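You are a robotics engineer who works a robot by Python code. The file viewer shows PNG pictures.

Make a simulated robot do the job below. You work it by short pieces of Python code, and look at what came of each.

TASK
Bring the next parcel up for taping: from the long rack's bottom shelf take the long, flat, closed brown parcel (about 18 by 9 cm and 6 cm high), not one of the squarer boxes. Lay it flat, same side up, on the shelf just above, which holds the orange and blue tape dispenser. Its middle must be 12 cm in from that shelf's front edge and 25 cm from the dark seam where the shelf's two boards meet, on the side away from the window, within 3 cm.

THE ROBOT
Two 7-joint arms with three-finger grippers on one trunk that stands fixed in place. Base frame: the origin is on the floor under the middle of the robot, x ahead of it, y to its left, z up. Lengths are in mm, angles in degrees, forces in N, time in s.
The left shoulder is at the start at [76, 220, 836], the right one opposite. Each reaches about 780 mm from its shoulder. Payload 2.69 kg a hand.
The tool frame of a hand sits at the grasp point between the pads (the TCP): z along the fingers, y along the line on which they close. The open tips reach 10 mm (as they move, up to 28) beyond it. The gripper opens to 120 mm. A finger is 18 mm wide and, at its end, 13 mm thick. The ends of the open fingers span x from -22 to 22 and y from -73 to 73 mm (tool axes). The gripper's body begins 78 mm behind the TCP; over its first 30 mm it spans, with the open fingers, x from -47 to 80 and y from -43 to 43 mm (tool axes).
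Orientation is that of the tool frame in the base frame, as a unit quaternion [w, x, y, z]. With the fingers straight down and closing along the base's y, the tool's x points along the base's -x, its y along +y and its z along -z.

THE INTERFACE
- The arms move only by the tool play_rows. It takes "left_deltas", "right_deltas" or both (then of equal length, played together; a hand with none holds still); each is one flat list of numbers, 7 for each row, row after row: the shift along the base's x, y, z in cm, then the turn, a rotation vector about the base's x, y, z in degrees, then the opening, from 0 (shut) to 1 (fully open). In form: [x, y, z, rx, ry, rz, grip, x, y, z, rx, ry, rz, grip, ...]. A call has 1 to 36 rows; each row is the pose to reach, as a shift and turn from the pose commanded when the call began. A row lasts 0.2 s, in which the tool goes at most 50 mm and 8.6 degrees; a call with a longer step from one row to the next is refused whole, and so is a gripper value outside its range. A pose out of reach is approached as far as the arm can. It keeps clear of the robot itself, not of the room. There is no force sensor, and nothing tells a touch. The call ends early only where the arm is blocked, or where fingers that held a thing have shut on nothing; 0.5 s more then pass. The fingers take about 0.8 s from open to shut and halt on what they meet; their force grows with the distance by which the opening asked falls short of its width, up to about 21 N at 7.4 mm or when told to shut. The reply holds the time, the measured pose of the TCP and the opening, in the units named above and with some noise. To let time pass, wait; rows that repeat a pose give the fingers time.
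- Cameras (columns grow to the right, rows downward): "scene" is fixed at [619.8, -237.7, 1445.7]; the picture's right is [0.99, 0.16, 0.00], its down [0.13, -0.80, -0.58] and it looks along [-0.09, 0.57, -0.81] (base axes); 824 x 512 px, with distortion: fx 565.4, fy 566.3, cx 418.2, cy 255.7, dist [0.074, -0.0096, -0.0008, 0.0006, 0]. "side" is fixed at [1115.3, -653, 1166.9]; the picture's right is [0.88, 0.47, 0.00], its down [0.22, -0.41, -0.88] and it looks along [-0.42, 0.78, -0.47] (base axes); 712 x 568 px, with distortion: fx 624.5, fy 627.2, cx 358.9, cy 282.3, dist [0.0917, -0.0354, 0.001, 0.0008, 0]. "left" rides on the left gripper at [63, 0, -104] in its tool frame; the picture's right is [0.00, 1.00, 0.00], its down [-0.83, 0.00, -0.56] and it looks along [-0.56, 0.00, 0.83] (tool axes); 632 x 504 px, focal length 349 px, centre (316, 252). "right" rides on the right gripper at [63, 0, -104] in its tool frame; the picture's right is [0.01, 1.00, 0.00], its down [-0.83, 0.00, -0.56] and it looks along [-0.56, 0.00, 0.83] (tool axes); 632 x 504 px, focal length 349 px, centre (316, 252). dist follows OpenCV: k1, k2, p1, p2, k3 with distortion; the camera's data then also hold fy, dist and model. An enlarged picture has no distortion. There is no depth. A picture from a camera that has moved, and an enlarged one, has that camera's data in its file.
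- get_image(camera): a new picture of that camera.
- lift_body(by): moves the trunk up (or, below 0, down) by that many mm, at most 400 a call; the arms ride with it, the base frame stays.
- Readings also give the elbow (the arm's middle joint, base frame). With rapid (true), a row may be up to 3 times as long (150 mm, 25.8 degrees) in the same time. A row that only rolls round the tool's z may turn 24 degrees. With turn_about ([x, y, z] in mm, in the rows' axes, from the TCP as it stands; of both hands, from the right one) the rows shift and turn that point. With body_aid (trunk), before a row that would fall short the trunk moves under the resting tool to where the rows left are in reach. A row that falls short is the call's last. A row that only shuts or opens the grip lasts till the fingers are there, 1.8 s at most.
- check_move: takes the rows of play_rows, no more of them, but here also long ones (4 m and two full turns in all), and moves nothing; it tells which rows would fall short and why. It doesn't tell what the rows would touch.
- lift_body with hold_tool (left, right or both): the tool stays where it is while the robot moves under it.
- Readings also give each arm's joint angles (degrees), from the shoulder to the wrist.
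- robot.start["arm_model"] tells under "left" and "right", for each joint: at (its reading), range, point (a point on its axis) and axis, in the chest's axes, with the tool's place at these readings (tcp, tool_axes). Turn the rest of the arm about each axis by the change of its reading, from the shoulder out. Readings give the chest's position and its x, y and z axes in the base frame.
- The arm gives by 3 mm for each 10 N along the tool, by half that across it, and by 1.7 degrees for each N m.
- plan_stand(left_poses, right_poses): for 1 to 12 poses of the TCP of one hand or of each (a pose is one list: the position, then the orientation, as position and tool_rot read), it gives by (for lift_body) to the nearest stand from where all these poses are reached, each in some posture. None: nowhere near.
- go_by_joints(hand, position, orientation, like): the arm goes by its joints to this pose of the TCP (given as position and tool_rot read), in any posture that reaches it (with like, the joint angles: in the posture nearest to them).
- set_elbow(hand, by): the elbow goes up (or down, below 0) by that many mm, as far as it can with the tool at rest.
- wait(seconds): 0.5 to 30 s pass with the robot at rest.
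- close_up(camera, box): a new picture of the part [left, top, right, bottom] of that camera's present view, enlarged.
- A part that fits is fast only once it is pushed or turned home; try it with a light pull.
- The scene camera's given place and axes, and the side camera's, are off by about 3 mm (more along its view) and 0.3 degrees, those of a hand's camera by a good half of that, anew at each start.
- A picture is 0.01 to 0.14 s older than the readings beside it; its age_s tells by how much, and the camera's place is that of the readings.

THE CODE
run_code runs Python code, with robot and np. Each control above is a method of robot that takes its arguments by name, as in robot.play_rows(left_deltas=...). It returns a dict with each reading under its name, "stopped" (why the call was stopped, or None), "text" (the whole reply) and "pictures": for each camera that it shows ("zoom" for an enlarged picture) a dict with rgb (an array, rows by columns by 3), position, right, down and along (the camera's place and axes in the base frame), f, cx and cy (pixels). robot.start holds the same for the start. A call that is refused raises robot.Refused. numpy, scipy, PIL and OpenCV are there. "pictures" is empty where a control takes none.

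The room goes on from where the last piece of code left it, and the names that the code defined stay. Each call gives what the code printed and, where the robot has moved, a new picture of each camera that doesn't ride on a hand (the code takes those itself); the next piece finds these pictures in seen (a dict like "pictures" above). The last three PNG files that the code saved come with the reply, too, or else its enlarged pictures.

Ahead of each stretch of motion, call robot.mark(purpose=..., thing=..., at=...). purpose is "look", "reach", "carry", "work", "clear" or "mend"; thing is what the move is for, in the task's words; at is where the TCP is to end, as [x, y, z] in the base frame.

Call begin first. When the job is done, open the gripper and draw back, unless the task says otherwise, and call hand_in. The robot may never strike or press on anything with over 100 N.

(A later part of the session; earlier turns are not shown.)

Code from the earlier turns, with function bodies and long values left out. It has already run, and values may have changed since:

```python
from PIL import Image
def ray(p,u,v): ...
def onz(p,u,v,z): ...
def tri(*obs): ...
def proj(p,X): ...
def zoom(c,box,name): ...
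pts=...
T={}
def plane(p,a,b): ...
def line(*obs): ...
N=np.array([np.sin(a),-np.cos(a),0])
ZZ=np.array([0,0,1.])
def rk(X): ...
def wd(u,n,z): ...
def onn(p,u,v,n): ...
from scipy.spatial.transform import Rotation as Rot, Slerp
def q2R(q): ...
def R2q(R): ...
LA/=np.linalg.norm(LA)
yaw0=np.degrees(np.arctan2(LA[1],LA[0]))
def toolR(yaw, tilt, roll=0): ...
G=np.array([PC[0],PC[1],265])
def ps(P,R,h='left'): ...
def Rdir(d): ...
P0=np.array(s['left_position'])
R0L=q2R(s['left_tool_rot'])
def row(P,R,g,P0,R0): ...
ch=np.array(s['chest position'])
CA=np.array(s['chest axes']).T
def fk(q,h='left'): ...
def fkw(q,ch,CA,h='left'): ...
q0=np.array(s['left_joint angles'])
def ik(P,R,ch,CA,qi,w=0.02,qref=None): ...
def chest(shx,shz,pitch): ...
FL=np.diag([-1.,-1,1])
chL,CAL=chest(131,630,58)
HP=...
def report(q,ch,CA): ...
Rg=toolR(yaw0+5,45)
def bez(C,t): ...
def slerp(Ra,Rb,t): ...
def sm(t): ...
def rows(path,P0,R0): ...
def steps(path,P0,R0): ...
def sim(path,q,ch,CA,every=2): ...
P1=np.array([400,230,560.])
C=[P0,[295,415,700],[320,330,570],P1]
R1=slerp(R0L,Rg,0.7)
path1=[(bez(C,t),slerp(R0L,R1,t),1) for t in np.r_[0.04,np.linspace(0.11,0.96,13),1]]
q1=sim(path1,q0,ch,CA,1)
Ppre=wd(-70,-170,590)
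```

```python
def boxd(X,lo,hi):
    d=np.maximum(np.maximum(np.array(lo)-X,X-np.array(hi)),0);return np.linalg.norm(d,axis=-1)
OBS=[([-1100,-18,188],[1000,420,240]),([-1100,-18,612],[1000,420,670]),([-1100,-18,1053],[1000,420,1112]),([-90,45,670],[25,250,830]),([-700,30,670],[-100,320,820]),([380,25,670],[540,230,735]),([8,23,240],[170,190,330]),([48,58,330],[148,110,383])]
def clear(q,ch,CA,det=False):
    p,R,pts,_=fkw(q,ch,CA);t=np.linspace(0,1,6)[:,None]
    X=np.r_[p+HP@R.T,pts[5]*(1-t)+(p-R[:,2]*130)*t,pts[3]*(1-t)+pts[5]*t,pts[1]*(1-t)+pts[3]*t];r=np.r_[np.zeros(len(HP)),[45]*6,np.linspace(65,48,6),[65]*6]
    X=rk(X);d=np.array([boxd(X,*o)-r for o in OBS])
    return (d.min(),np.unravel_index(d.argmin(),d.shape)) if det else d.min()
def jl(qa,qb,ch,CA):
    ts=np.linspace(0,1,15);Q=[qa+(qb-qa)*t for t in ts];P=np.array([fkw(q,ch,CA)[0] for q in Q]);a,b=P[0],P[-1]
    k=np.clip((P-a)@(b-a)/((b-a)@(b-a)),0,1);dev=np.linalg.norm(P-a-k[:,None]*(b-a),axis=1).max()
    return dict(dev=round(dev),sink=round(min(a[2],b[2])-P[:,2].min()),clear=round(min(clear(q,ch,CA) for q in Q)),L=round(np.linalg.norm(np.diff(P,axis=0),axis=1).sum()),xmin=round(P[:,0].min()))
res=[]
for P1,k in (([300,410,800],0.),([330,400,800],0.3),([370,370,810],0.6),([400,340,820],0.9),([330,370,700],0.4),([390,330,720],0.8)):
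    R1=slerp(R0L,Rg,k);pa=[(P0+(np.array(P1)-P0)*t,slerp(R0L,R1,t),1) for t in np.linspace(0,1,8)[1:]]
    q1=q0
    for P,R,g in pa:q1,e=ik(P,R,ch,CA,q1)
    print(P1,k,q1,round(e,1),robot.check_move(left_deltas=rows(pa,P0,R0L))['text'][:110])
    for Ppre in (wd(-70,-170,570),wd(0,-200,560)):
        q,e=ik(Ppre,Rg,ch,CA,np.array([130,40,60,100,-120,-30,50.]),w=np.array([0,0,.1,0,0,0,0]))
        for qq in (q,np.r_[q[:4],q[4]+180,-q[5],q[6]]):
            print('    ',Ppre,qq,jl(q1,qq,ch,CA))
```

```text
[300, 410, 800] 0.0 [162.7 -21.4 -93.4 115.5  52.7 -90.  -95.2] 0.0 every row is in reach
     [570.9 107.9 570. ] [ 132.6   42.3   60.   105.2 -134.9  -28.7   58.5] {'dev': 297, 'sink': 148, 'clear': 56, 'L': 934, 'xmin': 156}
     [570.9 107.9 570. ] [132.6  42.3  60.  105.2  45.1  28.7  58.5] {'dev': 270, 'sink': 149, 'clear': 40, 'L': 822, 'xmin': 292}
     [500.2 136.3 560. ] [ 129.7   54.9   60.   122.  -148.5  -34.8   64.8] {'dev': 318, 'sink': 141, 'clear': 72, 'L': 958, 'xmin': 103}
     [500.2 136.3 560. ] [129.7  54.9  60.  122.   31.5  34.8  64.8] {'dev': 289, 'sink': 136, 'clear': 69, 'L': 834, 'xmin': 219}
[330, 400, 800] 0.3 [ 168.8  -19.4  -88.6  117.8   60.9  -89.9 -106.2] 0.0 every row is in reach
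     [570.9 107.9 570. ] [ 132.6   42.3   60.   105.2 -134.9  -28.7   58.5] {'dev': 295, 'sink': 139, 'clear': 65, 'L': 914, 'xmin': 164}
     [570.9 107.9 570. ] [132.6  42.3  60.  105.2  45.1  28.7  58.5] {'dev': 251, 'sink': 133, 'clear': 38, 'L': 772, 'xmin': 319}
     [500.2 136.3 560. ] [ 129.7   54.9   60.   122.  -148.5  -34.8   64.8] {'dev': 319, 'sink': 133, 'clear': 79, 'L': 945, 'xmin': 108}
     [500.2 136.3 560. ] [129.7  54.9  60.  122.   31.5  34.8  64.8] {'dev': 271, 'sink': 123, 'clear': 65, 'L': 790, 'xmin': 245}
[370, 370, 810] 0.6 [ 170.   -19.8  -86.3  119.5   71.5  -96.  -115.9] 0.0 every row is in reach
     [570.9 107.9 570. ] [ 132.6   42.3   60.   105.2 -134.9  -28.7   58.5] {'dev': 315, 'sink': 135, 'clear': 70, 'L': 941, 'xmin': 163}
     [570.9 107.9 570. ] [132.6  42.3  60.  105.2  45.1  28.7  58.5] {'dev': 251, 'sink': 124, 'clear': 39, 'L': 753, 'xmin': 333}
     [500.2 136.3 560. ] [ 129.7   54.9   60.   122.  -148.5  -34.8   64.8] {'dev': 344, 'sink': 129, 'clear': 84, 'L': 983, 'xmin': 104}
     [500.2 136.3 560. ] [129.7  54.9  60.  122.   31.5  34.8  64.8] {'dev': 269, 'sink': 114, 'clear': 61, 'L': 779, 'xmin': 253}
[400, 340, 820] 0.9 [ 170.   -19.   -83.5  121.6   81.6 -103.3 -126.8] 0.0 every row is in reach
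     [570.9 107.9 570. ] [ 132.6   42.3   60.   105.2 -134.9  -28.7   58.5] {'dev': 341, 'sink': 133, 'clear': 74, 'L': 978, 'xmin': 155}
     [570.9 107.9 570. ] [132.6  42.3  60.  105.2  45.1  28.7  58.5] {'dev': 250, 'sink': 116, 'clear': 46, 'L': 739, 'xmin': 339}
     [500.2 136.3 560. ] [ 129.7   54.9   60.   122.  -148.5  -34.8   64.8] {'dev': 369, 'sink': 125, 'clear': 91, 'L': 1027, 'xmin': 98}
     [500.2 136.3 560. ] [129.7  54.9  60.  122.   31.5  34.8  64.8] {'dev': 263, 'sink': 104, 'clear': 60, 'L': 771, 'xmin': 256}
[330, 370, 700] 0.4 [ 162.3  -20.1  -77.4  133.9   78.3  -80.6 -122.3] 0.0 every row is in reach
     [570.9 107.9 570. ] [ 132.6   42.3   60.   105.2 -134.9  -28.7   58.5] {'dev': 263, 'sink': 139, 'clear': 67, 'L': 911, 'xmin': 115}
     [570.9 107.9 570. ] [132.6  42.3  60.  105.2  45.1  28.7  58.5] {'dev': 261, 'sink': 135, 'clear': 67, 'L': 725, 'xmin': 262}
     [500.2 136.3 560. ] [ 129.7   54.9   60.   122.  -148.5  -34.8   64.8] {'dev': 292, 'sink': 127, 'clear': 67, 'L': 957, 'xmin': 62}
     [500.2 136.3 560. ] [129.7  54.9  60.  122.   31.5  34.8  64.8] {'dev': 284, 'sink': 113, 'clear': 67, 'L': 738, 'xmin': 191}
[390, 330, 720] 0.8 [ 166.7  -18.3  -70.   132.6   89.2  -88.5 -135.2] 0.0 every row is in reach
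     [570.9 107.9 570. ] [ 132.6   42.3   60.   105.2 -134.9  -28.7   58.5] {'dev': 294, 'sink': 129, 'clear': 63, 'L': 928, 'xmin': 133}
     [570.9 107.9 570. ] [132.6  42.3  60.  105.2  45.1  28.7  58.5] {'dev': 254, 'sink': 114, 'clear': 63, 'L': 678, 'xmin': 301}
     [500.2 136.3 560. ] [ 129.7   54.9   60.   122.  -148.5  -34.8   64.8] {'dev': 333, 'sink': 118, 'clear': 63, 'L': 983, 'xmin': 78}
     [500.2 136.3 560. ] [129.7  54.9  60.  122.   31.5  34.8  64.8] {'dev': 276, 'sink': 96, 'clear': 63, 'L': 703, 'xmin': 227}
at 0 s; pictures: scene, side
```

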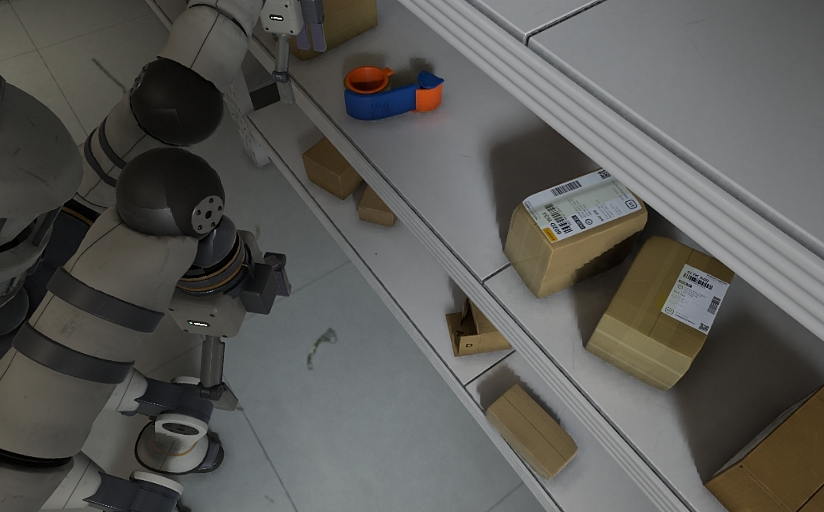

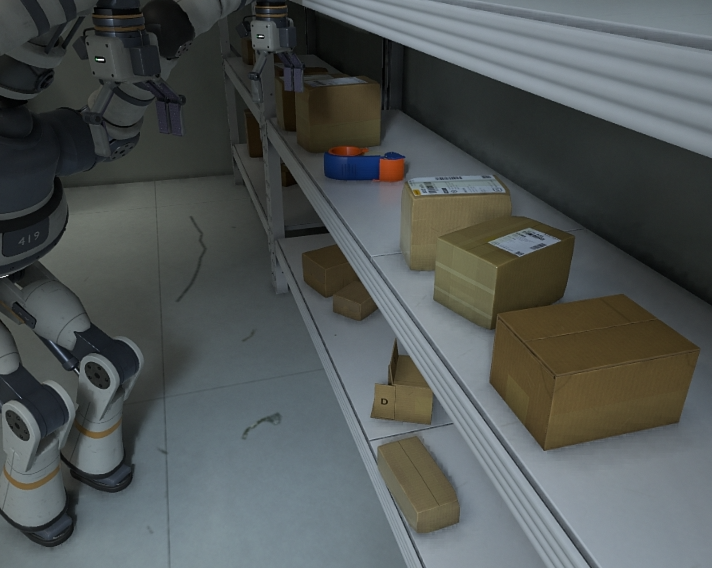

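```python
res=[]
for P1,k in (([310,400,780],0.15),([320,370,700],0.2)):
    R1=slerp(R0L,Rg,k);pa=[(P0+(np.array(P1)-P0)*t,slerp(R0L,R1,t),1) for t in np.linspace(0,1,8)[1:]]
    q1=q0
    for P,R,g in pa:q1,e=ik(P,R,ch,CA,q1)
    print(P1,k,q1,round(e,1),robot.check_move(left_deltas=rows(pa,P0,R0L))['text'][:110])
    for u in (170,90,10):
      for z in (460,510):
        for k2 in (0.3,0.6,0.9):
          for q3 in (10,35):
            P2=wd(u,-180,z);R2=slerp(R0L,Rg,k2)
            for q5,q6,q7 in ((-60,-30,-20),(60,20,-130)):
                q,e=ik(P2,R2,ch,CA,np.array([140,30,q3,100,q5,q6,q7]),w=np.array([0,0,.1,0,0,0,0]))
                if e<1:
                    j=jl(q1,q,ch,CA);res.append((j['L']+np.linalg.norm(P2-wd(-70,-170,570))+np.linalg.norm(P0-P1),P1,u,z,k2,q,j))
res.sort(key=lambda r:r[0])
for r in res[:22]:print(round(r[0]),*r[1:])
```

```text
[310, 400, 780] 0.15 [ 164.6  -21.6  -89.8  120.9   58.7  -87.3 -102.7] 0.0 every row is in reach
[320, 370, 700] 0.2 [ 168.9  -23.   -70.4  132.2   68.5  -69.7 -105.7] 0.0 every row is in reach
727 [320, 370, 700] 90 510 0.3 [161.4  17.7  10.  115.6  76.1  11.1 -97.8] {'dev': 83, 'sink': 10, 'clear': 52, 'L': 340, 'xmin': 320}
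736 [320, 370, 700] 10 510 0.3 [ 157.6    1.9   10.   100.3  148.1    9.4 -156.6] {'dev': 105, 'sink': 1, 'clear': 0, 'L': 419, 'xmin': 320}
751 [310, 400, 780] 90 510 0.3 [161.4  17.7  10.  115.6  76.1  11.1 -97.8] {'dev': 114, 'sink': 13, 'clear': 17, 'L': 448, 'xmin': 310}
761 [320, 370, 700] 10 510 0.3 [ 148.    24.6   35.   100.3   92.4   33.3 -119.9] {'dev': 115, 'sink': 44, 'clear': 42, 'L': 444, 'xmin': 320}
765 [310, 400, 780] 10 510 0.3 [ 157.6    1.9   10.   100.3  148.1    9.4 -156.6] {'dev': 145, 'sink': 0, 'clear': 0, 'L': 533, 'xmin': 310}
777 [320, 370, 700] 10 510 0.3 [157.6   1.9  10.  100.3 -31.9  -9.4  23.4] {'dev': 111, 'sink': 8, 'clear': 52, 'L': 460, 'xmin': 277}
778 [320, 370, 700] 10 460 0.3 [ 148.7    1.8   10.    95.3  129.1    6.5 -138.9] {'dev': 88, 'sink': 0, 'clear': 0, 'L': 426, 'xmin': 320}
792 [310, 400, 780] 10 510 0.3 [ 148.    24.6   35.   100.3   92.4   33.3 -119.9] {'dev': 152, 'sink': 50, 'clear': 0, 'L': 560, 'xmin': 310}
796 [320, 370, 700] 10 510 0.6 [157.1   8.8  10.  110.1  -6.1  12.7 -19.4] {'dev': 132, 'sink': 22, 'clear': 59, 'L': 479, 'xmin': 280}
796 [310, 400, 780] 10 510 0.3 [157.6   1.9  10.  100.3 -31.9  -9.4  23.4] {'dev': 148, 'sink': 9, 'clear': 23, 'L': 564, 'xmin': 267}
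798 [320, 370, 700] 90 460 0.3 [151.7  16.2  10.  110.5  49.2  10.9 -71.7] {'dev': 97, 'sink': 4, 'clear': 57, 'L': 387, 'xmin': 310}
799 [320, 370, 700] 170 510 0.3 [ 165.2   42.8   10.   126.8   62.    25.5 -103.8] {'dev': 102, 'sink': 18, 'clear': 69, 'L': 335, 'xmin': 286}
807 [310, 400, 780] 10 460 0.3 [ 148.7    1.8   10.    95.3  129.1    6.5 -138.9] {'dev': 127, 'sink': 0, 'clear': 0, 'L': 539, 'xmin': 310}
814 [320, 370, 700] 10 460 0.3 [ 139.7   23.    35.    95.3   85.5   30.5 -115.8] {'dev': 107, 'sink': 26, 'clear': 43, 'L': 462, 'xmin': 320}
817 [320, 370, 700] 90 510 0.3 [ 149.8   42.1   35.   115.6   75.3   38.8 -114.2] {'dev': 129, 'sink': 49, 'clear': 63, 'L': 430, 'xmin': 308}
819 [310, 400, 780] 10 510 0.6 [157.1   8.8  10.  110.1  -6.1  12.7 -19.4] {'dev': 173, 'sink': 25, 'clear': 28, 'L': 587, 'xmin': 272}
820 [320, 370, 700] 10 510 0.6 [ 146.3   33.3   35.   110.2   53.7   27.7 -100.5] {'dev': 154, 'sink': 56, 'clear': 67, 'L': 503, 'xmin': 304}
820 [320, 370, 700] 10 510 0.6 [ 146.3   33.3   35.   110.2   53.7   27.7 -100.5] {'dev': 154, 'sink': 56, 'clear': 67, 'L': 503, 'xmin': 304}
821 [310, 400, 780] 90 460 0.3 [151.7  16.2  10.  110.5  49.2  10.9 -71.7] {'dev': 127, 'sink': 6, 'clear': 24, 'L': 495, 'xmin': 308}
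830 [310, 400, 780] 170 510 0.3 [ 165.2   42.8   10.   126.8   62.    25.5 -103.8] {'dev': 132, 'sink': 25, 'clear': 41, 'L': 451, 'xmin': 282}
833 [320, 370, 700] 90 510 0.6 [159.6  29.1  10.  123.    8.8  20.  -52.8] {'dev': 151, 'sink': 28, 'clear': 76, 'L': 446, 'xmin': 253}
833 [320, 370, 700] 90 510 0.6 [159.6  29.1  10.  123.    8.8  20.  -52.8] {'dev': 151, 'sink': 28, 'clear': 76, 'L': 446, 'xmin': 253}
at 0 s; pictures: scene, side
```

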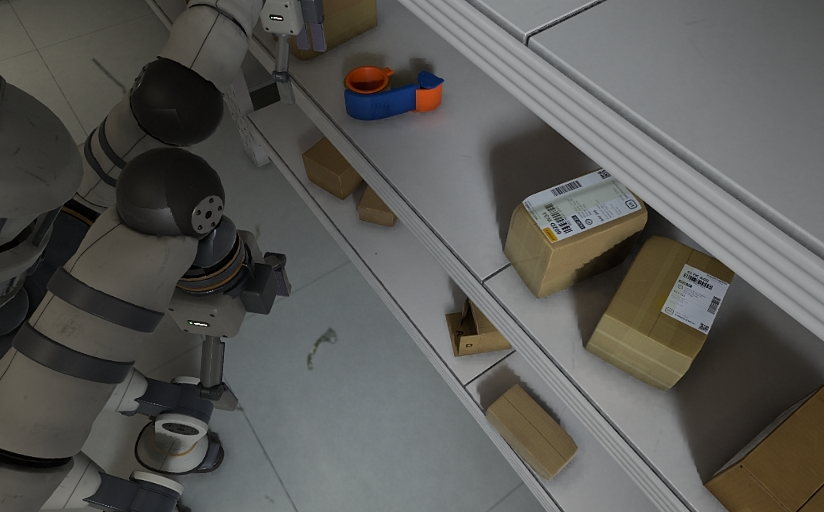

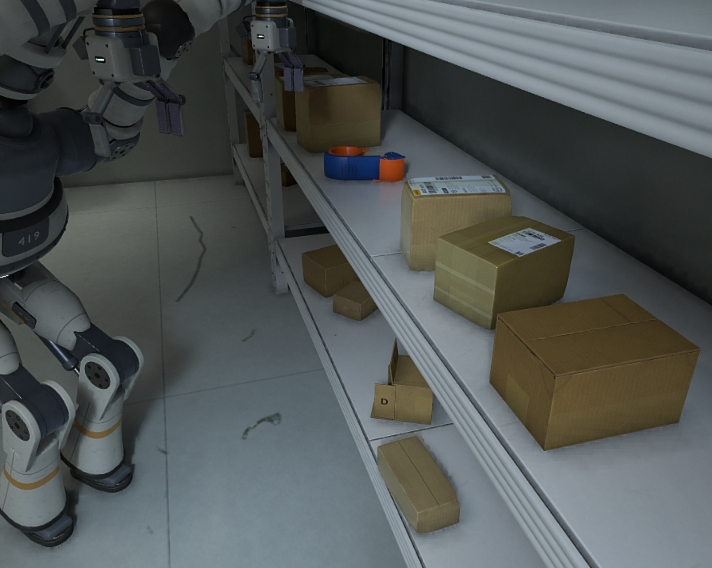

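```python
def Rz(a): return Rot.from_euler('z',a,degrees=True).as_matrix()
P1=np.array([320,360,660.]);R1=toolR(-35,8)@Rz(-95)
print(np.degrees(Rot.from_matrix(R1@R0L.T).magnitude()))
ts=[.05,.16,.29,.42,.55,.68,.81,.93,1]
path1=[(bez([P0,[305,405,790],P1],t),slerp(R0L,R1,t),1) for t in ts]
print(steps(path1,P0,R0L),robot.check_move(left_deltas=rows(path1,P0,R0L))['text'])
q1=sim(path1,q0,ch,CA,3)
Rgf=Rg@FL
for u,n,z,tilt,q3 in ((10,-180,510,27,30),(0,-175,500,25,35),(-20,-170,500,30,35),(-40,-165,500,33,35)):
    P2=wd(u,n,z);R2=toolR(-35,tilt)@FL
    q2,e=ik(P2,R2,ch,CA,np.array([140,30,q3,100,60,25,70]),w=np.array([0,0,.1,0,0,0,0]))
    print(P2,q2,jl(q1,q2,ch,CA))
    for pitch in (50,70):
        q=q2
        for t in np.linspace(0,1,8)[1:]:
            c_,C_=chest(75+56*t,836-204*t,36.8+(pitch-36.8)*t);q,e=ik(P2-[0,0,204*t],R2,c_,C_,q)
        print('  low',pitch,q,round(e,1),round(clear(q,c_,C_)))
        Gp=G-LA*35+[0,0,7]
        for t in np.linspace(0,1,12)[1:]:
            q,e=ik(bez([P2-[0,0,204],Gp-N*60+[0,0,100],Gp+[0,0,100],Gp],t),slerp(R2,Rgf,min(1,t*1.5)),c_,C_,q)
        print('  grasp',q,round(e,1),clear(q,c_,C_,True))
```

```text
60.496212247784435
(np.float64(34.57002739460139), np.float64(7.864507592211977)) left hand would fall short: row 9 (row 9: the arm would meet the robot's body; short by 5.0 mm and 1.0 degrees; another posture of the arm reaches the last pose; with body_aid the robot looks for a place from which the rows are in reach)
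2 [162.3 -15.3 -97.6 104.9  53.4 -98.1 -76.6] 0.0 tcp [315.5 428.9 832.8] rk [ 337.6 -124.3  832.8] hand nmax -49 zmin 820 wrist [ 346.5 -122.8 1053. ] elbow [ 307.1  169.9 1007.2] n -313 dir [ 0. -0. -1.]
5 [151.8 -22.2 -93.7 123.5  66.5 -92.6 -60.8] 0.0 tcp [313.8 389.8 740.8] rk [ 311.1 -153.1  740.8] hand nmax -101 zmin 724 wrist [ 332.4 -153.4  960.2] elbow [327.9 136.  956.9] n -322 dir [ 0.1 -0.1 -1. ]
8 [ 115.7  -23.  -110.   133.1   92.  -115.   -47. ] 2.3 tcp [319.6 361.9 660.1] rk [ 287.3 -168.7  660.1] hand nmax -113 zmin 640 wrist [ 318.4 -173.4  878.4] elbow [349.9 130.4 792.4] n -311 dir [ 0.1 -0.1 -1. ]
[507.3 157.5 510. ] [149.   31.1  30.  108.4  58.2  19.7  63.3] {'dev': 265, 'sink': 109, 'clear': 92, 'L': 733, 'xmin': 167}
  low 50 [159.1  41.6  36.2 122.   45.3  32.3  69.4] 0.0 34
  grasp [135.2  10.3   5.   35.6  61.5 -31.2  83.7] 0.0 (np.float64(8.308599379764127), (np.int64(6), np.int64(9)))
  low 70 [170.   48.6  48.8 122.   49.9  39.9  57.8] 0.0 27
  grasp [137.7  25.5  90.9  35.6 119.6  30.9 -48.2] 0.0 (np.float64(8.311178882461453), (np.int64(6), np.int64(9)))
[517.9 154.  500. ] [144.6  31.3  35.  103.4  69.5  22.9  50.4] {'dev': 273, 'sink': 119, 'clear': 87, 'L': 751, 'xmin': 179}
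  low 50 [154.7  41.   41.1 117.5  52.6  34.1  61.5] 0.0 32
  grasp [119.   25.4  86.7  35.6 124.5  29.9 -49.5] 0.0 (np.float64(8.311205715869145), (np.int64(6), np.int64(9)))
  low 70 [170.   44.6  47.8 117.5  54.1  38.4  56.1] 0.0 28
  grasp [137.8  25.5  90.6  35.6 120.   30.8 -48.3] 0.0 (np.float64(8.311180315756998), (np.int64(6), np.int64(9)))
[535.6 143.3 500. ] [143.   30.3  35.  101.5  57.4  19.2  61.6] {'dev': 280, 'sink': 120, 'clear': 90, 'L': 780, 'xmin': 168}
  low 50 [152.4  40.7  42.3 115.7  43.7  31.8  67.9] 0.0 31
  grasp [119.4  25.4  85.2  35.6 126.2  29.5 -50. ] 0.0 (np.float64(8.31120774809538), (np.int64(6), np.int64(9)))
  low 70 [170.   42.6  45.7 115.7  45.2  33.8  64.3] 0.0 29
  grasp [138.   25.5  89.9  35.6 120.8  30.7 -48.5] 0.0 (np.float64(8.311184642250723), (np.int64(6), np.int64(9)))
[553.3 132.7 500. ] [141.7  28.2  35.   98.2  50.8  16.6  68.6] {'dev': 281, 'sink': 123, 'clear': 88, 'L': 798, 'xmin': 168}
  low 50 [151.2  38.6  42.6 112.7  38.9  29.6  72.6] 0.0 32
  grasp [134.9  12.   10.4  35.6  54.6 -29.7  85.5] 0.0 (np.float64(8.30869454721816), (np.int64(6), np.int64(9)))
  low 70 [169.3  40.1  45.4 112.7  40.5  31.   69.1] 0.0 31
  grasp [138.2  25.5  89.4  35.6 121.4  30.5 -48.7] 0.0 (np.float64(8.311187529932745), (np.int64(6), np.int64(9)))
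at 0 s; pictures: scene, side
```

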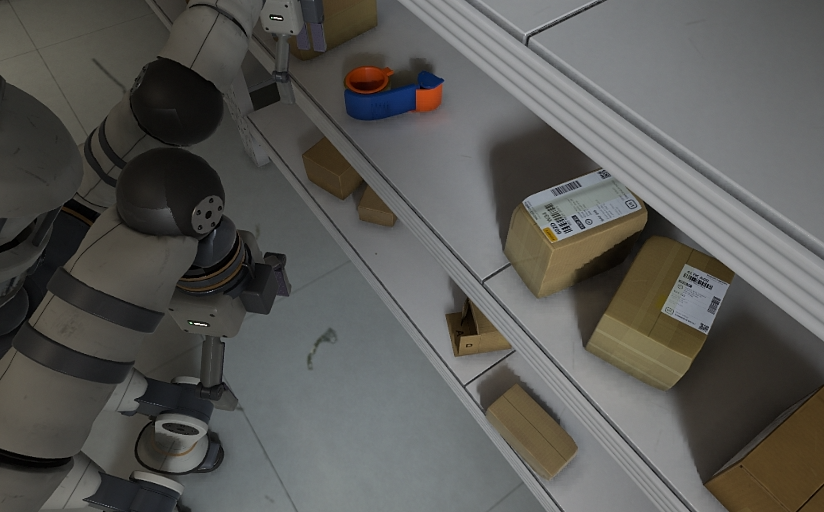

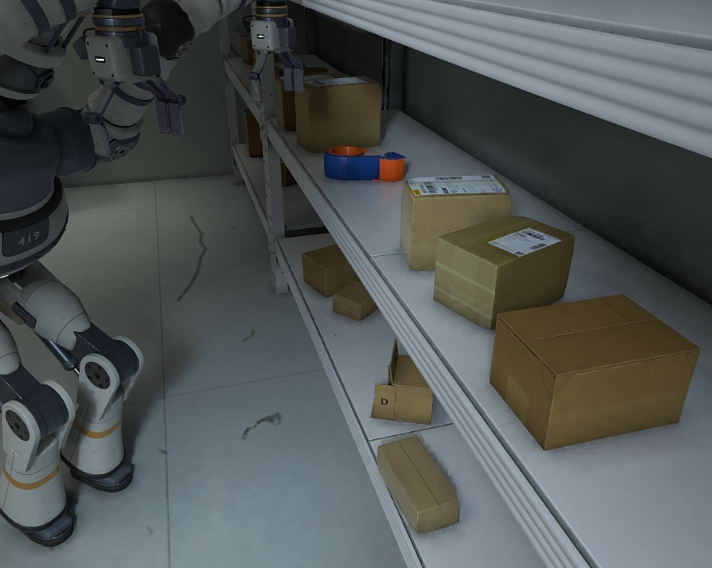

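```python
P1=np.array([320,360,665.]);R1=slerp(R0L,Rg,0.2)
path1=[(bez([P0,[300,410,780],P1],t),slerp(R0L,R1,t),1) for t in [.06,.19,.34,.49,.64,.79,.93,1]]
ck=robot.check_move(left_deltas=rows(path1,P0,R0L))['text'];print(steps(path1,P0,R0L),ck)
def state(r):
    global cur,Pc,Rc,qc,chc,CAc
    cur=r;Pc=np.array(r['left_position']);Rc=q2R(r['left_tool_rot']);qc=np.array(r['left_joint angles']);chc=np.array(r['chest position']);CAc=np.array(r['chest axes']).T
    print(r['text']);print('stopped',r['stopped'],'rk',rk(Pc),'clear',clear(qc,chc,CAc,True))
if ck.startswith('every'):
    robot.mark(purpose='reach',thing='long flat brown parcel',at=P1.tolist())
    state(robot.play_rows(left_deltas=rows(path1,P0,R0L)))
```

```text
(np.float64(38.08025672559885), np.float64(1.6970179784224775)) every row is in reach
time_s: 2.1
left_position: [320.1, 360.0, 665.8]
left_tool_rot: [0.074, 0.058, 0.995, -0.025]
left_width: 119.8
left_joint angles: [163.6, -23.6, -67.7, 135.4, 76.7, -68.3, -109.9]
left_elbow: [303.1, 126.2, 995.0]
right_position: [405.4, -0.8, 919.1]
right_tool_rot: [0.001, -0.001, 1.0, -0.001]
right_width: 119.9
right_joint angles: [165.8, 5.7, 96.1, 66.8, 124.1, 112.3, -109.8]
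right_elbow: [299.9, -223.1, 1021.9]
left joints allow a turn about the tool's z of: [60.0, -280.0]
trunk travel left (down, up): [-204.0, 234.0]
chest position: [58.8, -0.7, 848.5]
chest axes: [[0.8011, 0.0, -0.5985], [0.0, 1.0, 0.0001], [0.5985, -0.0001, 0.8011]]
stopped None rk [ 285.6 -169.7  665.8] clear (np.float64(81.18097103243683), (np.int64(1), np.int64(1)))
at 2 s; pictures: scene, side
```

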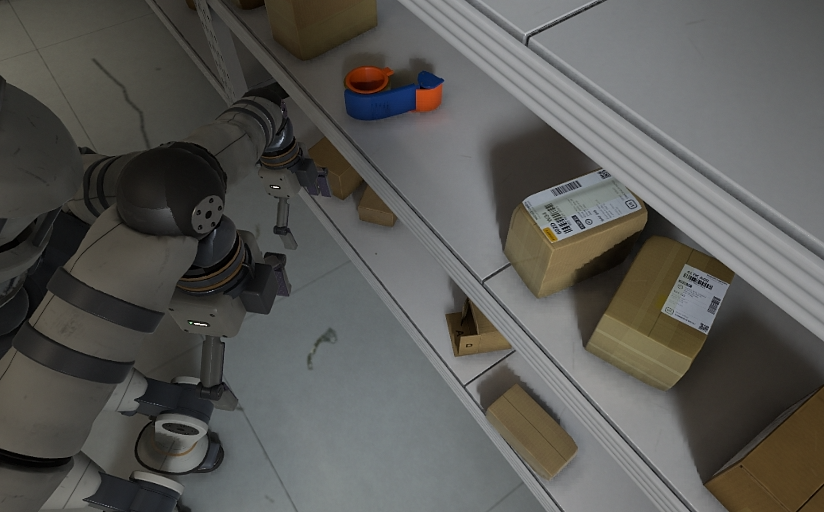

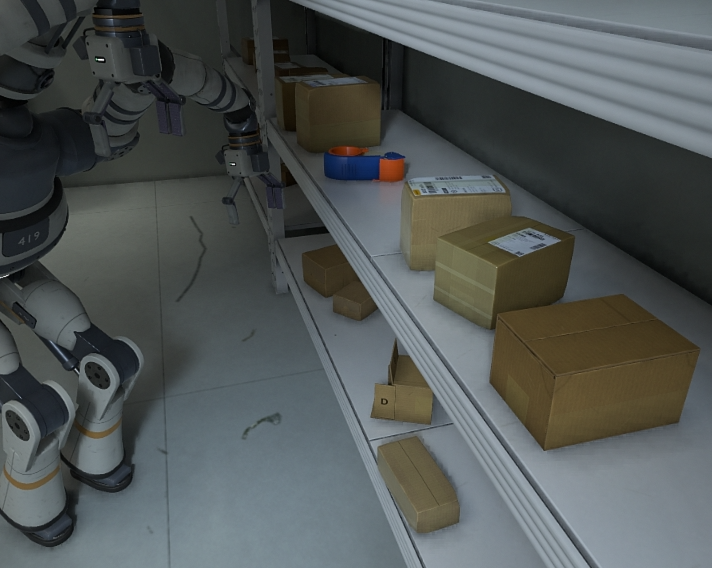

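```python
res=[]
for u in (0,-40,-80):
 for n in (-170,-200):
  for z in (490,515):
   for tilt in (20,30):
    for q3 in (20,30):
        P2=wd(u,n,z);R2=toolR(-35,tilt)@FL
        q2,e=ik(P2,R2,chc,CAc,np.array([140,30,q3,100,60,25,70]),w=np.array([0,0,.1,0,0,0,0]))
        j=jl(qc,q2,chc,CAc)
        if j['sink']>40 or j['dev']>170 or j['clear']<50: continue
        q=q2;cl=[]
        for t in np.linspace(0,1,5)[1:]:
            c_,C_=chest(75+56*t,836-204*t,36.8+(62-36.8)*t);q,e=ik(P2-[0,0,204*t],R2,c_,C_,q);cl.append(clear(q,c_,C_))
        print(u,n,z,tilt,q2,j,'low',q,round(min(cl)))
```

```text
0 -170 490 20 [150.1  16.4  20.   98.2  97.8  10.8  35.6] {'dev': 93, 'sink': 24, 'clear': 64, 'L': 403, 'xmin': 319} low [170.   33.9  35.5 112.8  63.4  30.   57.2] 42
0 -170 490 30 [148.8  22.1  20.  104.3  16.9  11.5 110.2] {'dev': 147, 'sink': 40, 'clear': 81, 'L': 486, 'xmin': 277} low [170.   36.8  30.6 117.9  29.8  26.6  85.4] 37
0 -170 515 20 [154.4  16.9  20.  100.5 106.2  12.3  28.1] {'dev': 93, 'sink': 31, 'clear': 61, 'L': 393, 'xmin': 319} low [170.   39.3  42.3 115.2  68.6  36.8  49.7] 36
0 -200 490 20 [151.4  13.3  20.  103.5  74.   10.9  63.2] {'dev': 103, 'sink': 25, 'clear': 75, 'L': 416, 'xmin': 319} low [170.   31.1  35.8 117.4  56.2  32.6  68.2] 46
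0 -200 490 30 [149.6  19.   20.  109.5  12.   16.7 118.5] {'dev': 151, 'sink': 40, 'clear': 81, 'L': 495, 'xmin': 265} low [170.   33.1  30.2 122.4  24.   31.5  95. ] 42
0 -200 515 20 [155.9  13.7  20.  105.8  85.6  11.3  52.8] {'dev': 98, 'sink': 31, 'clear': 73, 'L': 400, 'xmin': 319} low [170.   36.6  42.5 119.8  62.5  38.8  59.7] 39
-40 -170 490 20 [144.2  17.1  30.   89.3 104.2  20.   26.5] {'dev': 106, 'sink': 38, 'clear': 56, 'L': 453, 'xmin': 319} low [170.   25.   34.8 105.1  72.5  26.3  54.5] 58
-40 -170 490 30 [147.3  14.4  20.   96.4  21.6   7.3 112.2] {'dev': 136, 'sink': 40, 'clear': 81, 'L': 494, 'xmin': 297} low [170.   27.7  30.6 111.   33.6  23.1  89.1] 51
-40 -200 490 20 [149.6   6.4  20.   94.7 106.4   9.7  36.1] {'dev': 92, 'sink': 20, 'clear': 57, 'L': 432, 'xmin': 319} low [170.   22.8  35.9 109.5  64.6  28.8  65.6] 63
-40 -200 490 20 [145.6  14.8  30.   94.7  91.8  19.5  42.4] {'dev': 112, 'sink': 39, 'clear': 65, 'L': 460, 'xmin': 319} low [169.7  23.2  36.4 109.5  64.7  29.3  65.1] 61
-40 -200 490 30 [148.5  11.2  20.  101.6  14.3  12.1 123. ] {'dev': 139, 'sink': 40, 'clear': 81, 'L': 504, 'xmin': 286} low [170.   24.7  31.1 115.4  28.7  27.9  97.4] 57
-40 -200 515 20 [153.9   6.6  20.   97.  116.3  10.7  27.4] {'dev': 95, 'sink': 25, 'clear': 54, 'L': 425, 'xmin': 319} low [170.   28.3  42.7 111.8  69.6  35.6  57.9] 53
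-80 -170 490 30 [145.1   7.7  20.   87.3  56.2   3.   82.9] {'dev': 114, 'sink': 35, 'clear': 70, 'L': 489, 'xmin': 319} low [168.3  21.3  32.8 103.1  43.7  20.6  83.5] 63
-80 -170 515 30 [149.3   8.1  20.   89.9  86.5   3.1  53.7] {'dev': 101, 'sink': 37, 'clear': 61, 'L': 465, 'xmin': 319} low [169.1  26.5  39.  105.7  54.6  25.4  69.4] 54
-80 -200 490 30 [146.7   4.7  20.   92.5  24.8   6.9 117.9] {'dev': 127, 'sink': 39, 'clear': 81, 'L': 511, 'xmin': 308} low [170.   16.6  31.1 107.4  34.7  23.3  97.9] 77
at 2 s; pictures: none, as the robot has not moved
```

```python
P2=wd(-80,-182,512);R2=toolR(-35,30)@FL
q2,e=ik(P2,R2,chc,CAc,np.array([148,8,20,90,60,4,80]),w=np.array([0,0,.1,0,0,0,0]))
print(P2,q2,jl(qc,q2,chc,CAc))
robot.mark(purpose='reach',thing='long flat brown parcel',at=P2.tolist())
try: state(robot.go_by_joints(hand='left',position=P2.tolist(),orientation=R2q(R2),like=q2.tolist()))
except robot.Refused as e: print('refused',e)
```

```text
[569.5  92.4 512. ] [149.6   6.9  20.   91.8  54.7   3.9  86.8] {'dev': 114, 'sink': 41, 'clear': 73, 'L': 482, 'xmin': 319}
time_s: 5.7
left_position: [569.4, 91.7, 511.4]
left_tool_rot: [0.076, 0.921, -0.292, 0.248]
left_width: 119.8
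left_joint angles: [149.8, 7.2, 20.7, 92.4, 56.4, 4.8, 84.6]
left_elbow: [354.7, 246.7, 929.3]
right_position: [405.7, -0.8, 918.9]
right_tool_rot: [0.0, -0.001, 1.0, -0.001]
right_width: 119.9
right_joint angles: [165.9, 5.6, 96.2, 66.6, 124.1, 112.4, -109.9]
right_elbow: [301.1, -217.9, 1021.3]
trunk travel left (down, up): [-204.0, 234.0]
chest position: [59.6, 0.1, 847.7]
chest axes: [[0.8004, 0.0, -0.5994], [0.0, 1.0, 0.0], [0.5994, 0.0, 0.8004]]
stopped None rk [ -80.4 -182.5  511.4] clear (np.float64(101.6728730775393), (np.int64(1), np.int64(6)))
at 6 s; pictures: scene, side
```

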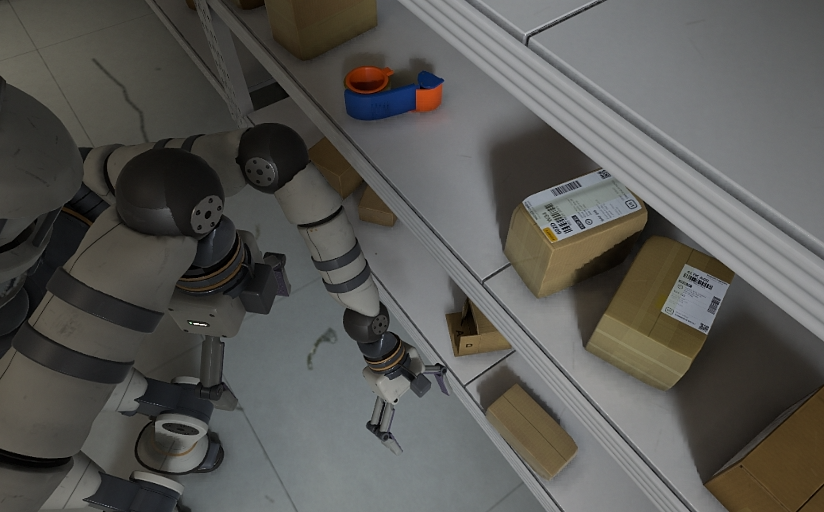

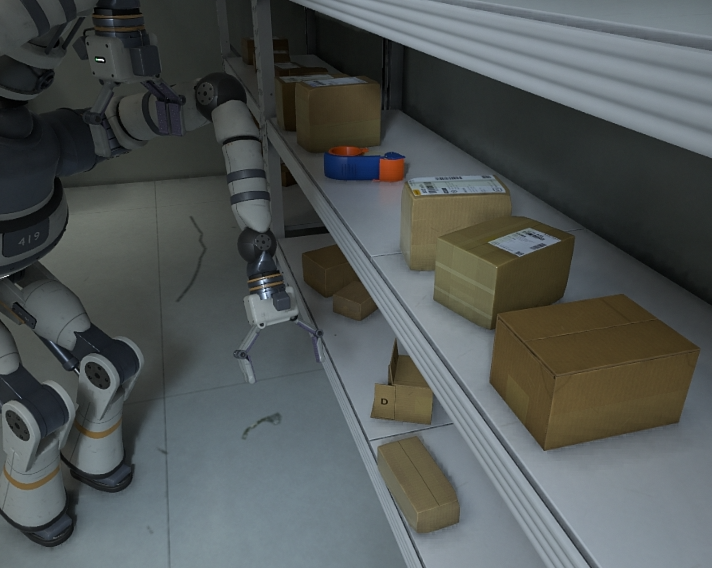

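```python
def pic(c,name):
    p=robot.get_image(camera=c)['pictures'][c];Image.fromarray(p['rgb']).save(name+'.png');return p
L1=pic('left','l1')
robot.mark(purpose='reach',thing='long flat brown parcel',at=(Pc-[0,0,204]).tolist())
state(robot.lift_body(by=-204))
L2=pic('left','l2');RR2=pic('right','r2')
```

```text
time_s: 8.8
left_position: [569.2, 92.8, 307.0]
left_tool_rot: [0.08, 0.921, -0.291, 0.246]
left_width: 119.8
left_joint angles: [154.5, 25.2, 38.6, 106.8, 51.5, 25.8, 73.8]
left_elbow: [395.5, 327.6, 689.5]
right_position: [442.3, 0.2, 694.9]
right_tool_rot: [-0.044, 0.001, 0.999, 0.002]
right_width: 119.9
right_joint angles: [169.6, 6.6, 103.3, 71.7, 122.7, 115.0, -103.0]
right_elbow: [373.4, -225.3, 793.2]
trunk travel left (down, up): [0.0, 438.0]
chest position: [117.4, 0.8, 646.9]
chest axes: [[0.6746, 0.0, -0.7382], [0.0, 1.0, 0.0], [0.7382, 0.0, 0.6746]]
the right hand was carried 36.0 mm aside
stopped None rk [ -79.5 -181.9  307. ] clear (np.float64(55.989139585006455), (np.int64(1), np.int64(22)))
at 9 s; pictures: scene, side, l1.png, l2.png, r2.png
```

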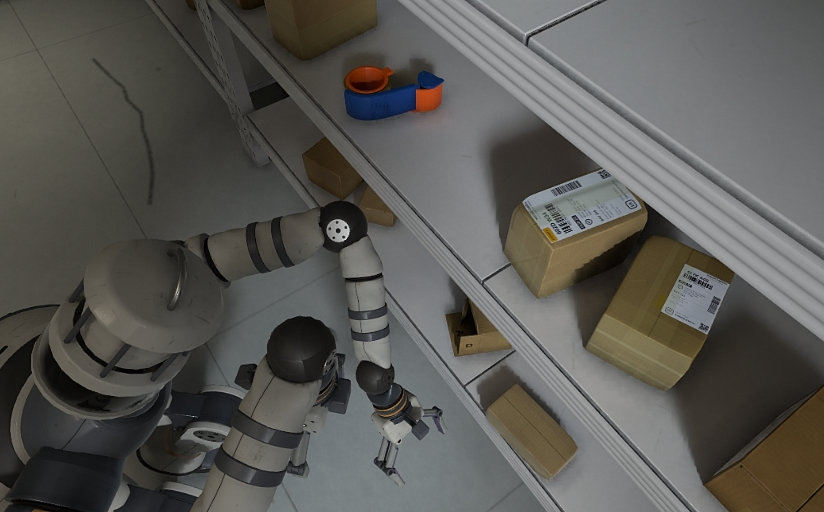

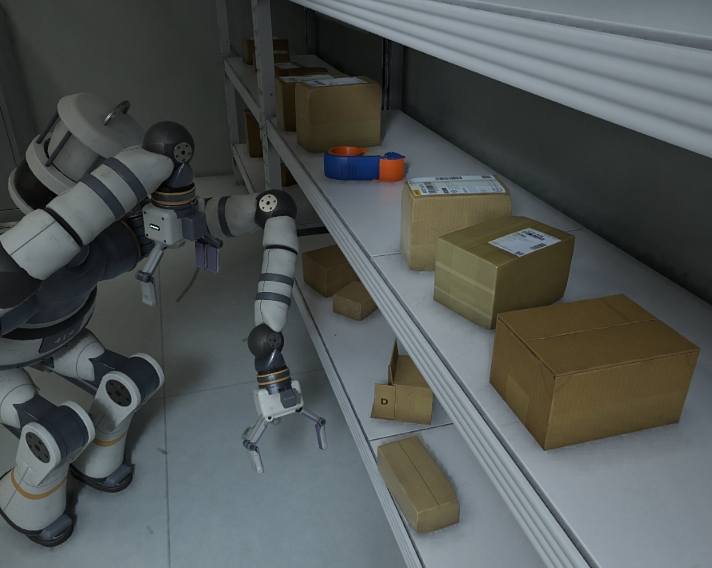

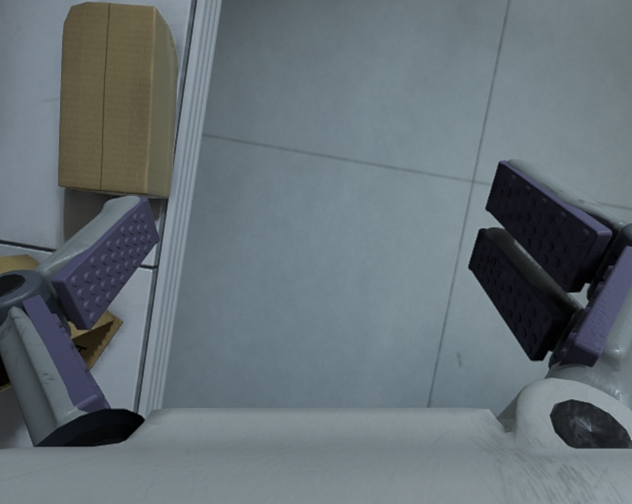

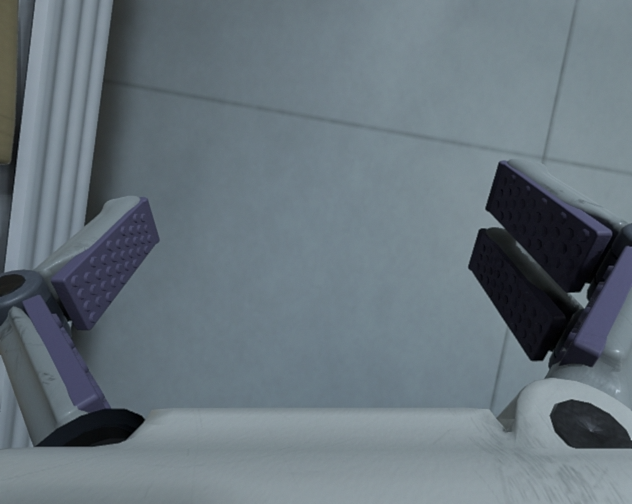

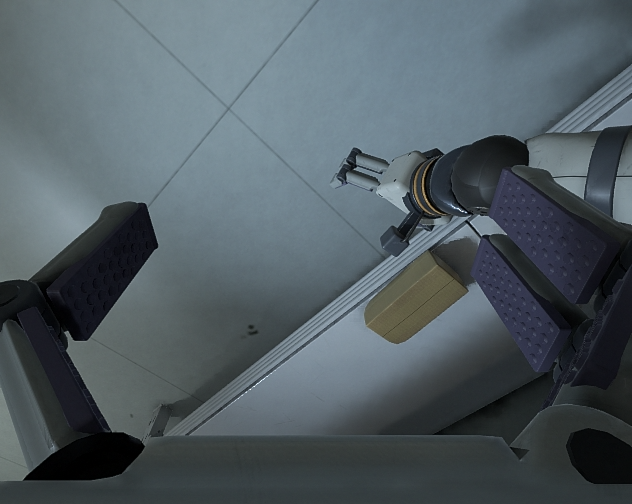

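```python
add={'A':(148,194),'B':(58,185),'D':(154,7),'s1':(102,190),'s2':(108,3),'seam0':(155,267),'Ab':(168,198)}
for k,uv in add.items():
    X,e=tri(*pts[k],(L1,*uv),(L1,*uv));print(k,X,rk(X),e,proj(L1,T[k]));T[k+'2']=X
shL=chc+CAc@[20,220.2,0];print(shL)
PC=(T['A2']+T['B2']+T['C']+T['D2'])/4;print(PC,(T['s12']+T['s22'])/2)
PC=(T['s12']+T['s22'])/2;LA=T['s22']-T['s12'];LA[2]=0;LA/=np.linalg.norm(LA);yaw0=np.degrees(np.arctan2(LA[1],LA[0]));print(yaw0)
G=np.array([PC[0],PC[1],273.])
for off,dy,roll,tilt in ((20,5,0,48),(20,6,4,48),(25,5,0,48),(30,0,0,50),(30,5,0,48),(35,5,0,48),(40,0,0,50),(40,3,0,48)):
    Gp=G-LA*off;Rr=toolR(yaw0+dy,tilt,roll)@FL
    print(off,dy,roll,tilt,round(np.linalg.norm(Gp-220.5*Rr[:,2]-shL)),robot.check_move(left_deltas=rows([(Gp+[0,0,70],Rr,1),(Gp,Rr,1)],Pc,Rc))['text'])
```

```text
A [695.4 209.5 291.7] [-85.9 -10.2 291.7] [3.3, 1.2, 2.9, 1.9, 1.9] [[145.7 197. ]]
B [751.9 274.9 292.6] [-79.5  76.1 292.6] [3.3, 1.4, 2.1, 1.9, 1.9] [[ 58.  189.2]]
D [829.7  97.4 292.3] [-260.1    5.9  292.3] [3.3, 2.8, 2.6, 1.0, 1.0] [[154.7  10.4]]
s1 [723.4 243.  293.5] [-82.   33.4 293.5] [2.7, 0.9, 2.4, 2.0, 2.0] [[100.3 193.6]]
s2 [857.6 130.5 293. ] [-256.3   49.   293. ] [3.1, 2.5, 2.4, 0.8, 0.8] [[108.4   5.9]]
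seam0 [643.3 273.8 232.2] [ -3.6  -1.6 232.2] [3.6, 0.2, 2.2, 2.9, 2.9] [[155.  271.7]]
Ab [696.  210.5 240.5] [-85.7  -9.  240.5] [4.3, 2.8, 1.4, 2.0, 2.0] [[168.  201.7]]
[130.9 221.  632.1]
[789.2 186.2 290.7] [790.5 186.7 293.3]
-39.974044473984165
20 5 0 48 557 every row is in reach
20 6 4 48 549 every row is in reach
25 5 0 48 554 every row is in reach
30 0 0 50 560 every row is in reach
30 5 0 48 551 every row is in reach
35 5 0 48 548 every row is in reach
40 0 0 50 554 every row is in reach
40 3 0 48 549 every row is in reach
at 9 s; pictures: scene, side
```

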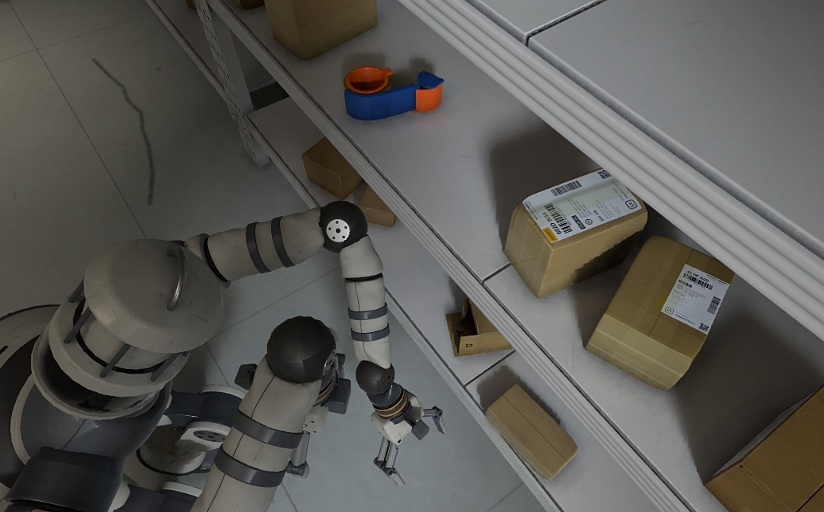

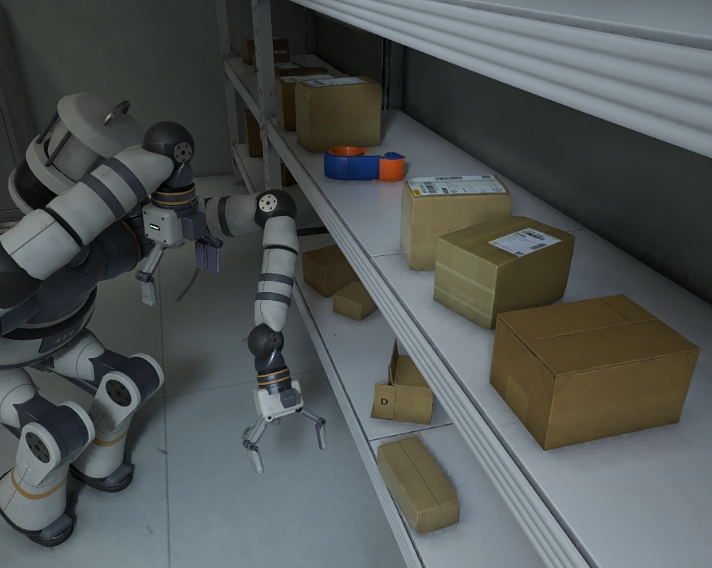

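```python
def worst(P,R,sh):
    W=P-220.5*R[:,2];d=W-sh;L=np.linalg.norm(d);d=d/L;a,b=292.6,270.3
    x=(a*a-b*b+L*L)/(2*L);r=np.sqrt(max(a*a-x*x,0));up=ZZ-d*d[2];up/=np.linalg.norm(up);out=np.cross(up,d)
    ph=np.radians(np.arange(-30,150,5))[:,None];E=sh+d*x+r*(up*np.cos(ph)+out*np.sin(ph))
    m=[]
    for t in np.linspace(0,1,6):
        X=rk(E*(1-t)+W*t);m.append(np.min([boxd(X,*o) for o in OBS],axis=0)-(53-8*t))
    m=np.min(m,axis=0);return round(L),round(m.min()),round(float(np.degrees(ph[m.argmin(),0])))
Gp=G-LA*27;Rgr=toolR(yaw0+4,46)@FL
Ph=Gp+[0,0,72]+LA*5
print(Gp,rk(Gp))
C=[Pc,wd(-150,-160,335),wd(-215,-70,352),Ph]
ts=[.05,.14,.25,.37,.49,.6,.7,.79,.87,.94,.98,1]
path2=[(bez(C,t),slerp(Rc,Rgr,t),1) for t in ts]
print(steps(path2,Pc,Rc),robot.check_move(left_deltas=rows(path2+[(Gp,Rgr,1)],Pc,Rc))['text'])
q=qc
for P,R,g in path2+[(Gp+[0,0,35],Rgr,1),(Gp,Rgr,1)]:
    q,e=ik(P,R,chc,CAc,q);tips=rk(P+HP[:4]@R.T);print(rk(P),q,rk(fkw(q,chc,CAc)[2][3]),worst(P,R,shL),'tip nmax',round(tips[:,1].max()),'zmin',round(tips[:,2].min()))
print('flap in tool',(T['flapN']-Gp)@Rgr,(T['Dtop']-Gp)@Rgr,'near corners',(T['A2']-Gp)@Rgr,(T['B2']-Gp)@Rgr)
```

```text
[769.8 204.1 273. ] [-142.3   38.8  273. ]
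(np.float64(30.384204979071463), np.float64(1.9243999693763365)) every row is in reach
[ -90.  -178.1  311.1] [154.5  24.2  38.9 105.   52.3  24.9  73.4] [ 204.9 -139.6  690.5] (386, 47, 75) tip nmax -102 zmin 291
[-108.4 -168.8  318.1] [155.   22.   38.4 101.1  55.2  22.1  71.5] [ 195.7 -144.6  693.7] (400, 49, 75) tip nmax -93 zmin 298
[-129.4 -153.5  325.7] [155.7  19.1  36.5  95.6  60.   17.4  68.4] [ 183.9 -151.7  697.9] (419, 51, 75) tip nmax -77 zmin 305
[-149.1 -132.1  332.9] [157.1  14.6  31.3  88.9  67.2   9.8  64.9] [ 167.2 -163.6  704.8] (440, 54, 75) tip nmax -56 zmin 312
[-164.2 -106.4  338.7] [159.    6.9  20.1  81.6  69.4  -2.4  71.2] [ 141.1 -185.7  713.5] (461, 56, 75) tip nmax -30 zmin 317
[-173.   -79.5  342.7] [157.8   3.7  13.5  74.7  67.6 -10.3  77.1] [ 130.  -193.   707.1] (480, 56, 70) tip nmax -4 zmin 321
[-175.8  -52.6  345.2] [155.6   3.3   9.5  68.2  65.7 -15.9  80.7] [ 127.9 -191.1  695.6] (496, 47, 50) tip nmax 23 zmin 323
[-173.6  -26.6  346.4] [153.1   4.3   7.   62.2  64.  -20.4  82.7] [ 130.7 -185.2  682.7] (509, 36, 40) tip nmax 49 zmin 324
[-167.2   -2.3  346.5] [150.5   5.9   5.2  56.6  62.7 -24.4  83.9] [ 136.2 -177.8  669.5] (520, 27, 35) tip nmax 73 zmin 324
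[-158.    19.8  346. ] [148.    7.8   4.   51.5  61.7 -28.   84.6] [ 143.4 -170.4  656.6] (529, 21, 25) tip nmax 95 zmin 323
[-151.2   32.7  345.4] [146.4   9.1   3.5  48.4  61.2 -30.2  84.9] [ 148.4 -166.   648.5] (534, 19, 20) tip nmax 108 zmin 323
[-147.3   39.2  345. ] [145.6   9.8   3.2  46.8  60.9 -31.3  85.1] [ 151.1 -163.7  644.2] (537, 18, 20) tip nmax 115 zmin 322
[-142.3   38.8  308. ] [139.1  10.3   4.7  41.5  61.8 -31.2  82.9] [ 152.9 -163.   611.6] (544, 43, 25) tip nmax 114 zmin 285
[-142.3   38.8  273. ] [130.    9.1   3.8  29.8  61.2 -33.4  86.4] [ 153.3 -171.1  566.2] (556, 25, -30) tip nmax 114 zmin 250
flap in tool [ -51.5  -51.4 -209.5] [-103.6  -26.7 -187.1] near corners [-30.6  39.4 -58.6] [-24.8 -46.8 -54. ]
at 9 s; pictures: scene, side
```

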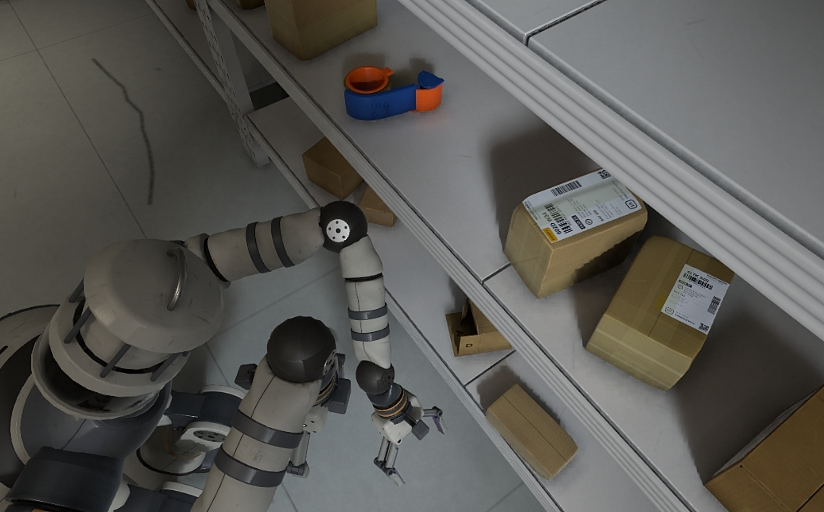

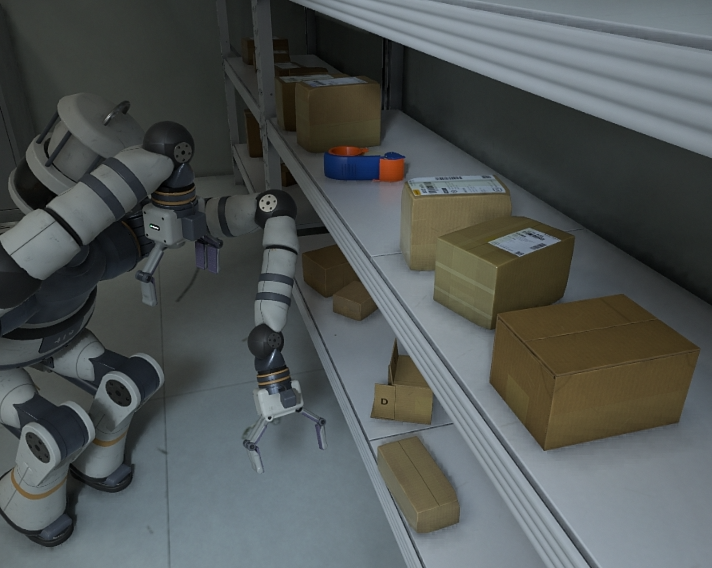

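```python
def ontooly(p,uv,y,P,R):
    o,d=ray(p,*uv);o=(o-P)@R;d=d@R;return o+d*(y-o[1])/d[1]
for uv in ((500,162),(612,232),(486,208),(578,292),(470,268),(540,360)): print(ontooly(L2,uv,60,Pc,Rc))
for uv in ((146,198),(159,238),(55,281),(80,329)): print(ontooly(L2,uv,-60,Pc,Rc))
G[2]=277;Gp=G-LA*27;Rgr=toolR(yaw0+4,44)@FL
Ph=Gp+[0,0,49]
C=[Pc,wd(-145,-160,322),wd(-190,-70,331),Ph]
ts=[.05,.15,.28,.42,.56,.69,.8,.89,.96,1]
path2=[(bez(C,t),slerp(Rc,Rgr,t),1) for t in ts]
ck=robot.check_move(left_deltas=rows(path2+[(Gp,Rgr,1)],Pc,Rc))['text']
print(steps(path2,Pc,Rc),ck,[worst(P,R,shL) for P,R,g in path2+[(Gp,Rgr,1)]])
if ck.startswith('every'):
    robot.mark(purpose='reach',thing='long flat brown parcel',at=Gp.tolist())
    state(robot.play_rows(left_deltas=rows(path2,Pc,Rc)))
    L3=pic('left','l3');Zg=zoom('side',[230,190,530,550],'zg');RR3=pic('right','r3')
```

```text
[23.8 60.   7.2]
[ 26.8  60.  -42.7]
[ 7.  60.   7.4]
[ 10.6  60.  -42.4]
[-18.4  60.    6. ]
[-13.5  60.  -42.1]
[ 10.5 -60.    8.9]
[ -6.4 -60.    9.6]
[ 13.1 -60.  -41.1]
[ -2.2 -60.  -41.2]
(np.float64(34.5350292814332), np.float64(1.9656117831626445)) every row is in reach [(386, 47, 75), (402, 49, 75), (423, 52, 75), (446, 54, 75), (470, 56, 75), (491, 49, 55), (509, 40, 50), (523, 33, 30), (534, 30, 35), (541, 29, 35), (556, 34, -30)]
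time_s: 11.2
left_position: [769.9, 204.5, 327.8]
left_tool_rot: [0.113, 0.882, -0.286, 0.357]
left_width: 119.8
left_joint angles: [143.0, 7.0, -3.3, 44.0, 65.9, -33.6, 85.9]
left_elbow: [421.5, 256.0, 628.7]
right_position: [442.4, -0.0, 694.8]
right_tool_rot: [-0.044, 0.001, 0.999, 0.002]
right_width: 119.9
right_joint angles: [169.5, 6.7, 103.3, 71.7, 122.7, 115.0, -103.0]
right_elbow: [372.4, -226.1, 793.3]
left joints allow a turn about the tool's z of: [310.0, -90.0]
trunk travel left (down, up): [0.0, 438.0]
chest position: [117.4, 0.8, 646.9]
chest axes: [[0.6746, 0.0, -0.7382], [0.0, 1.0, 0.0], [0.7382, 0.0, 0.6746]]
stopped None rk [-142.1   39.1  327.8] clear (np.float64(24.76796803609932), (np.int64(1), np.int64(25)))
zg (571, 712, 3) {'position': array([1115.3, -653. , 1166.9]), 'right': array([0.9, 0.5, 0. ]), 'down': array([ 0.2, -0.4, -0.9]), 'along': array([-0.4,  0.8, -0.5]), 'f': 1007.1, 'cx': 322.5, 'cy': 147.9, 'age_s': 0.098}
at 11 s; pictures: scene, side, l3.png, zg.png, r3.png
```

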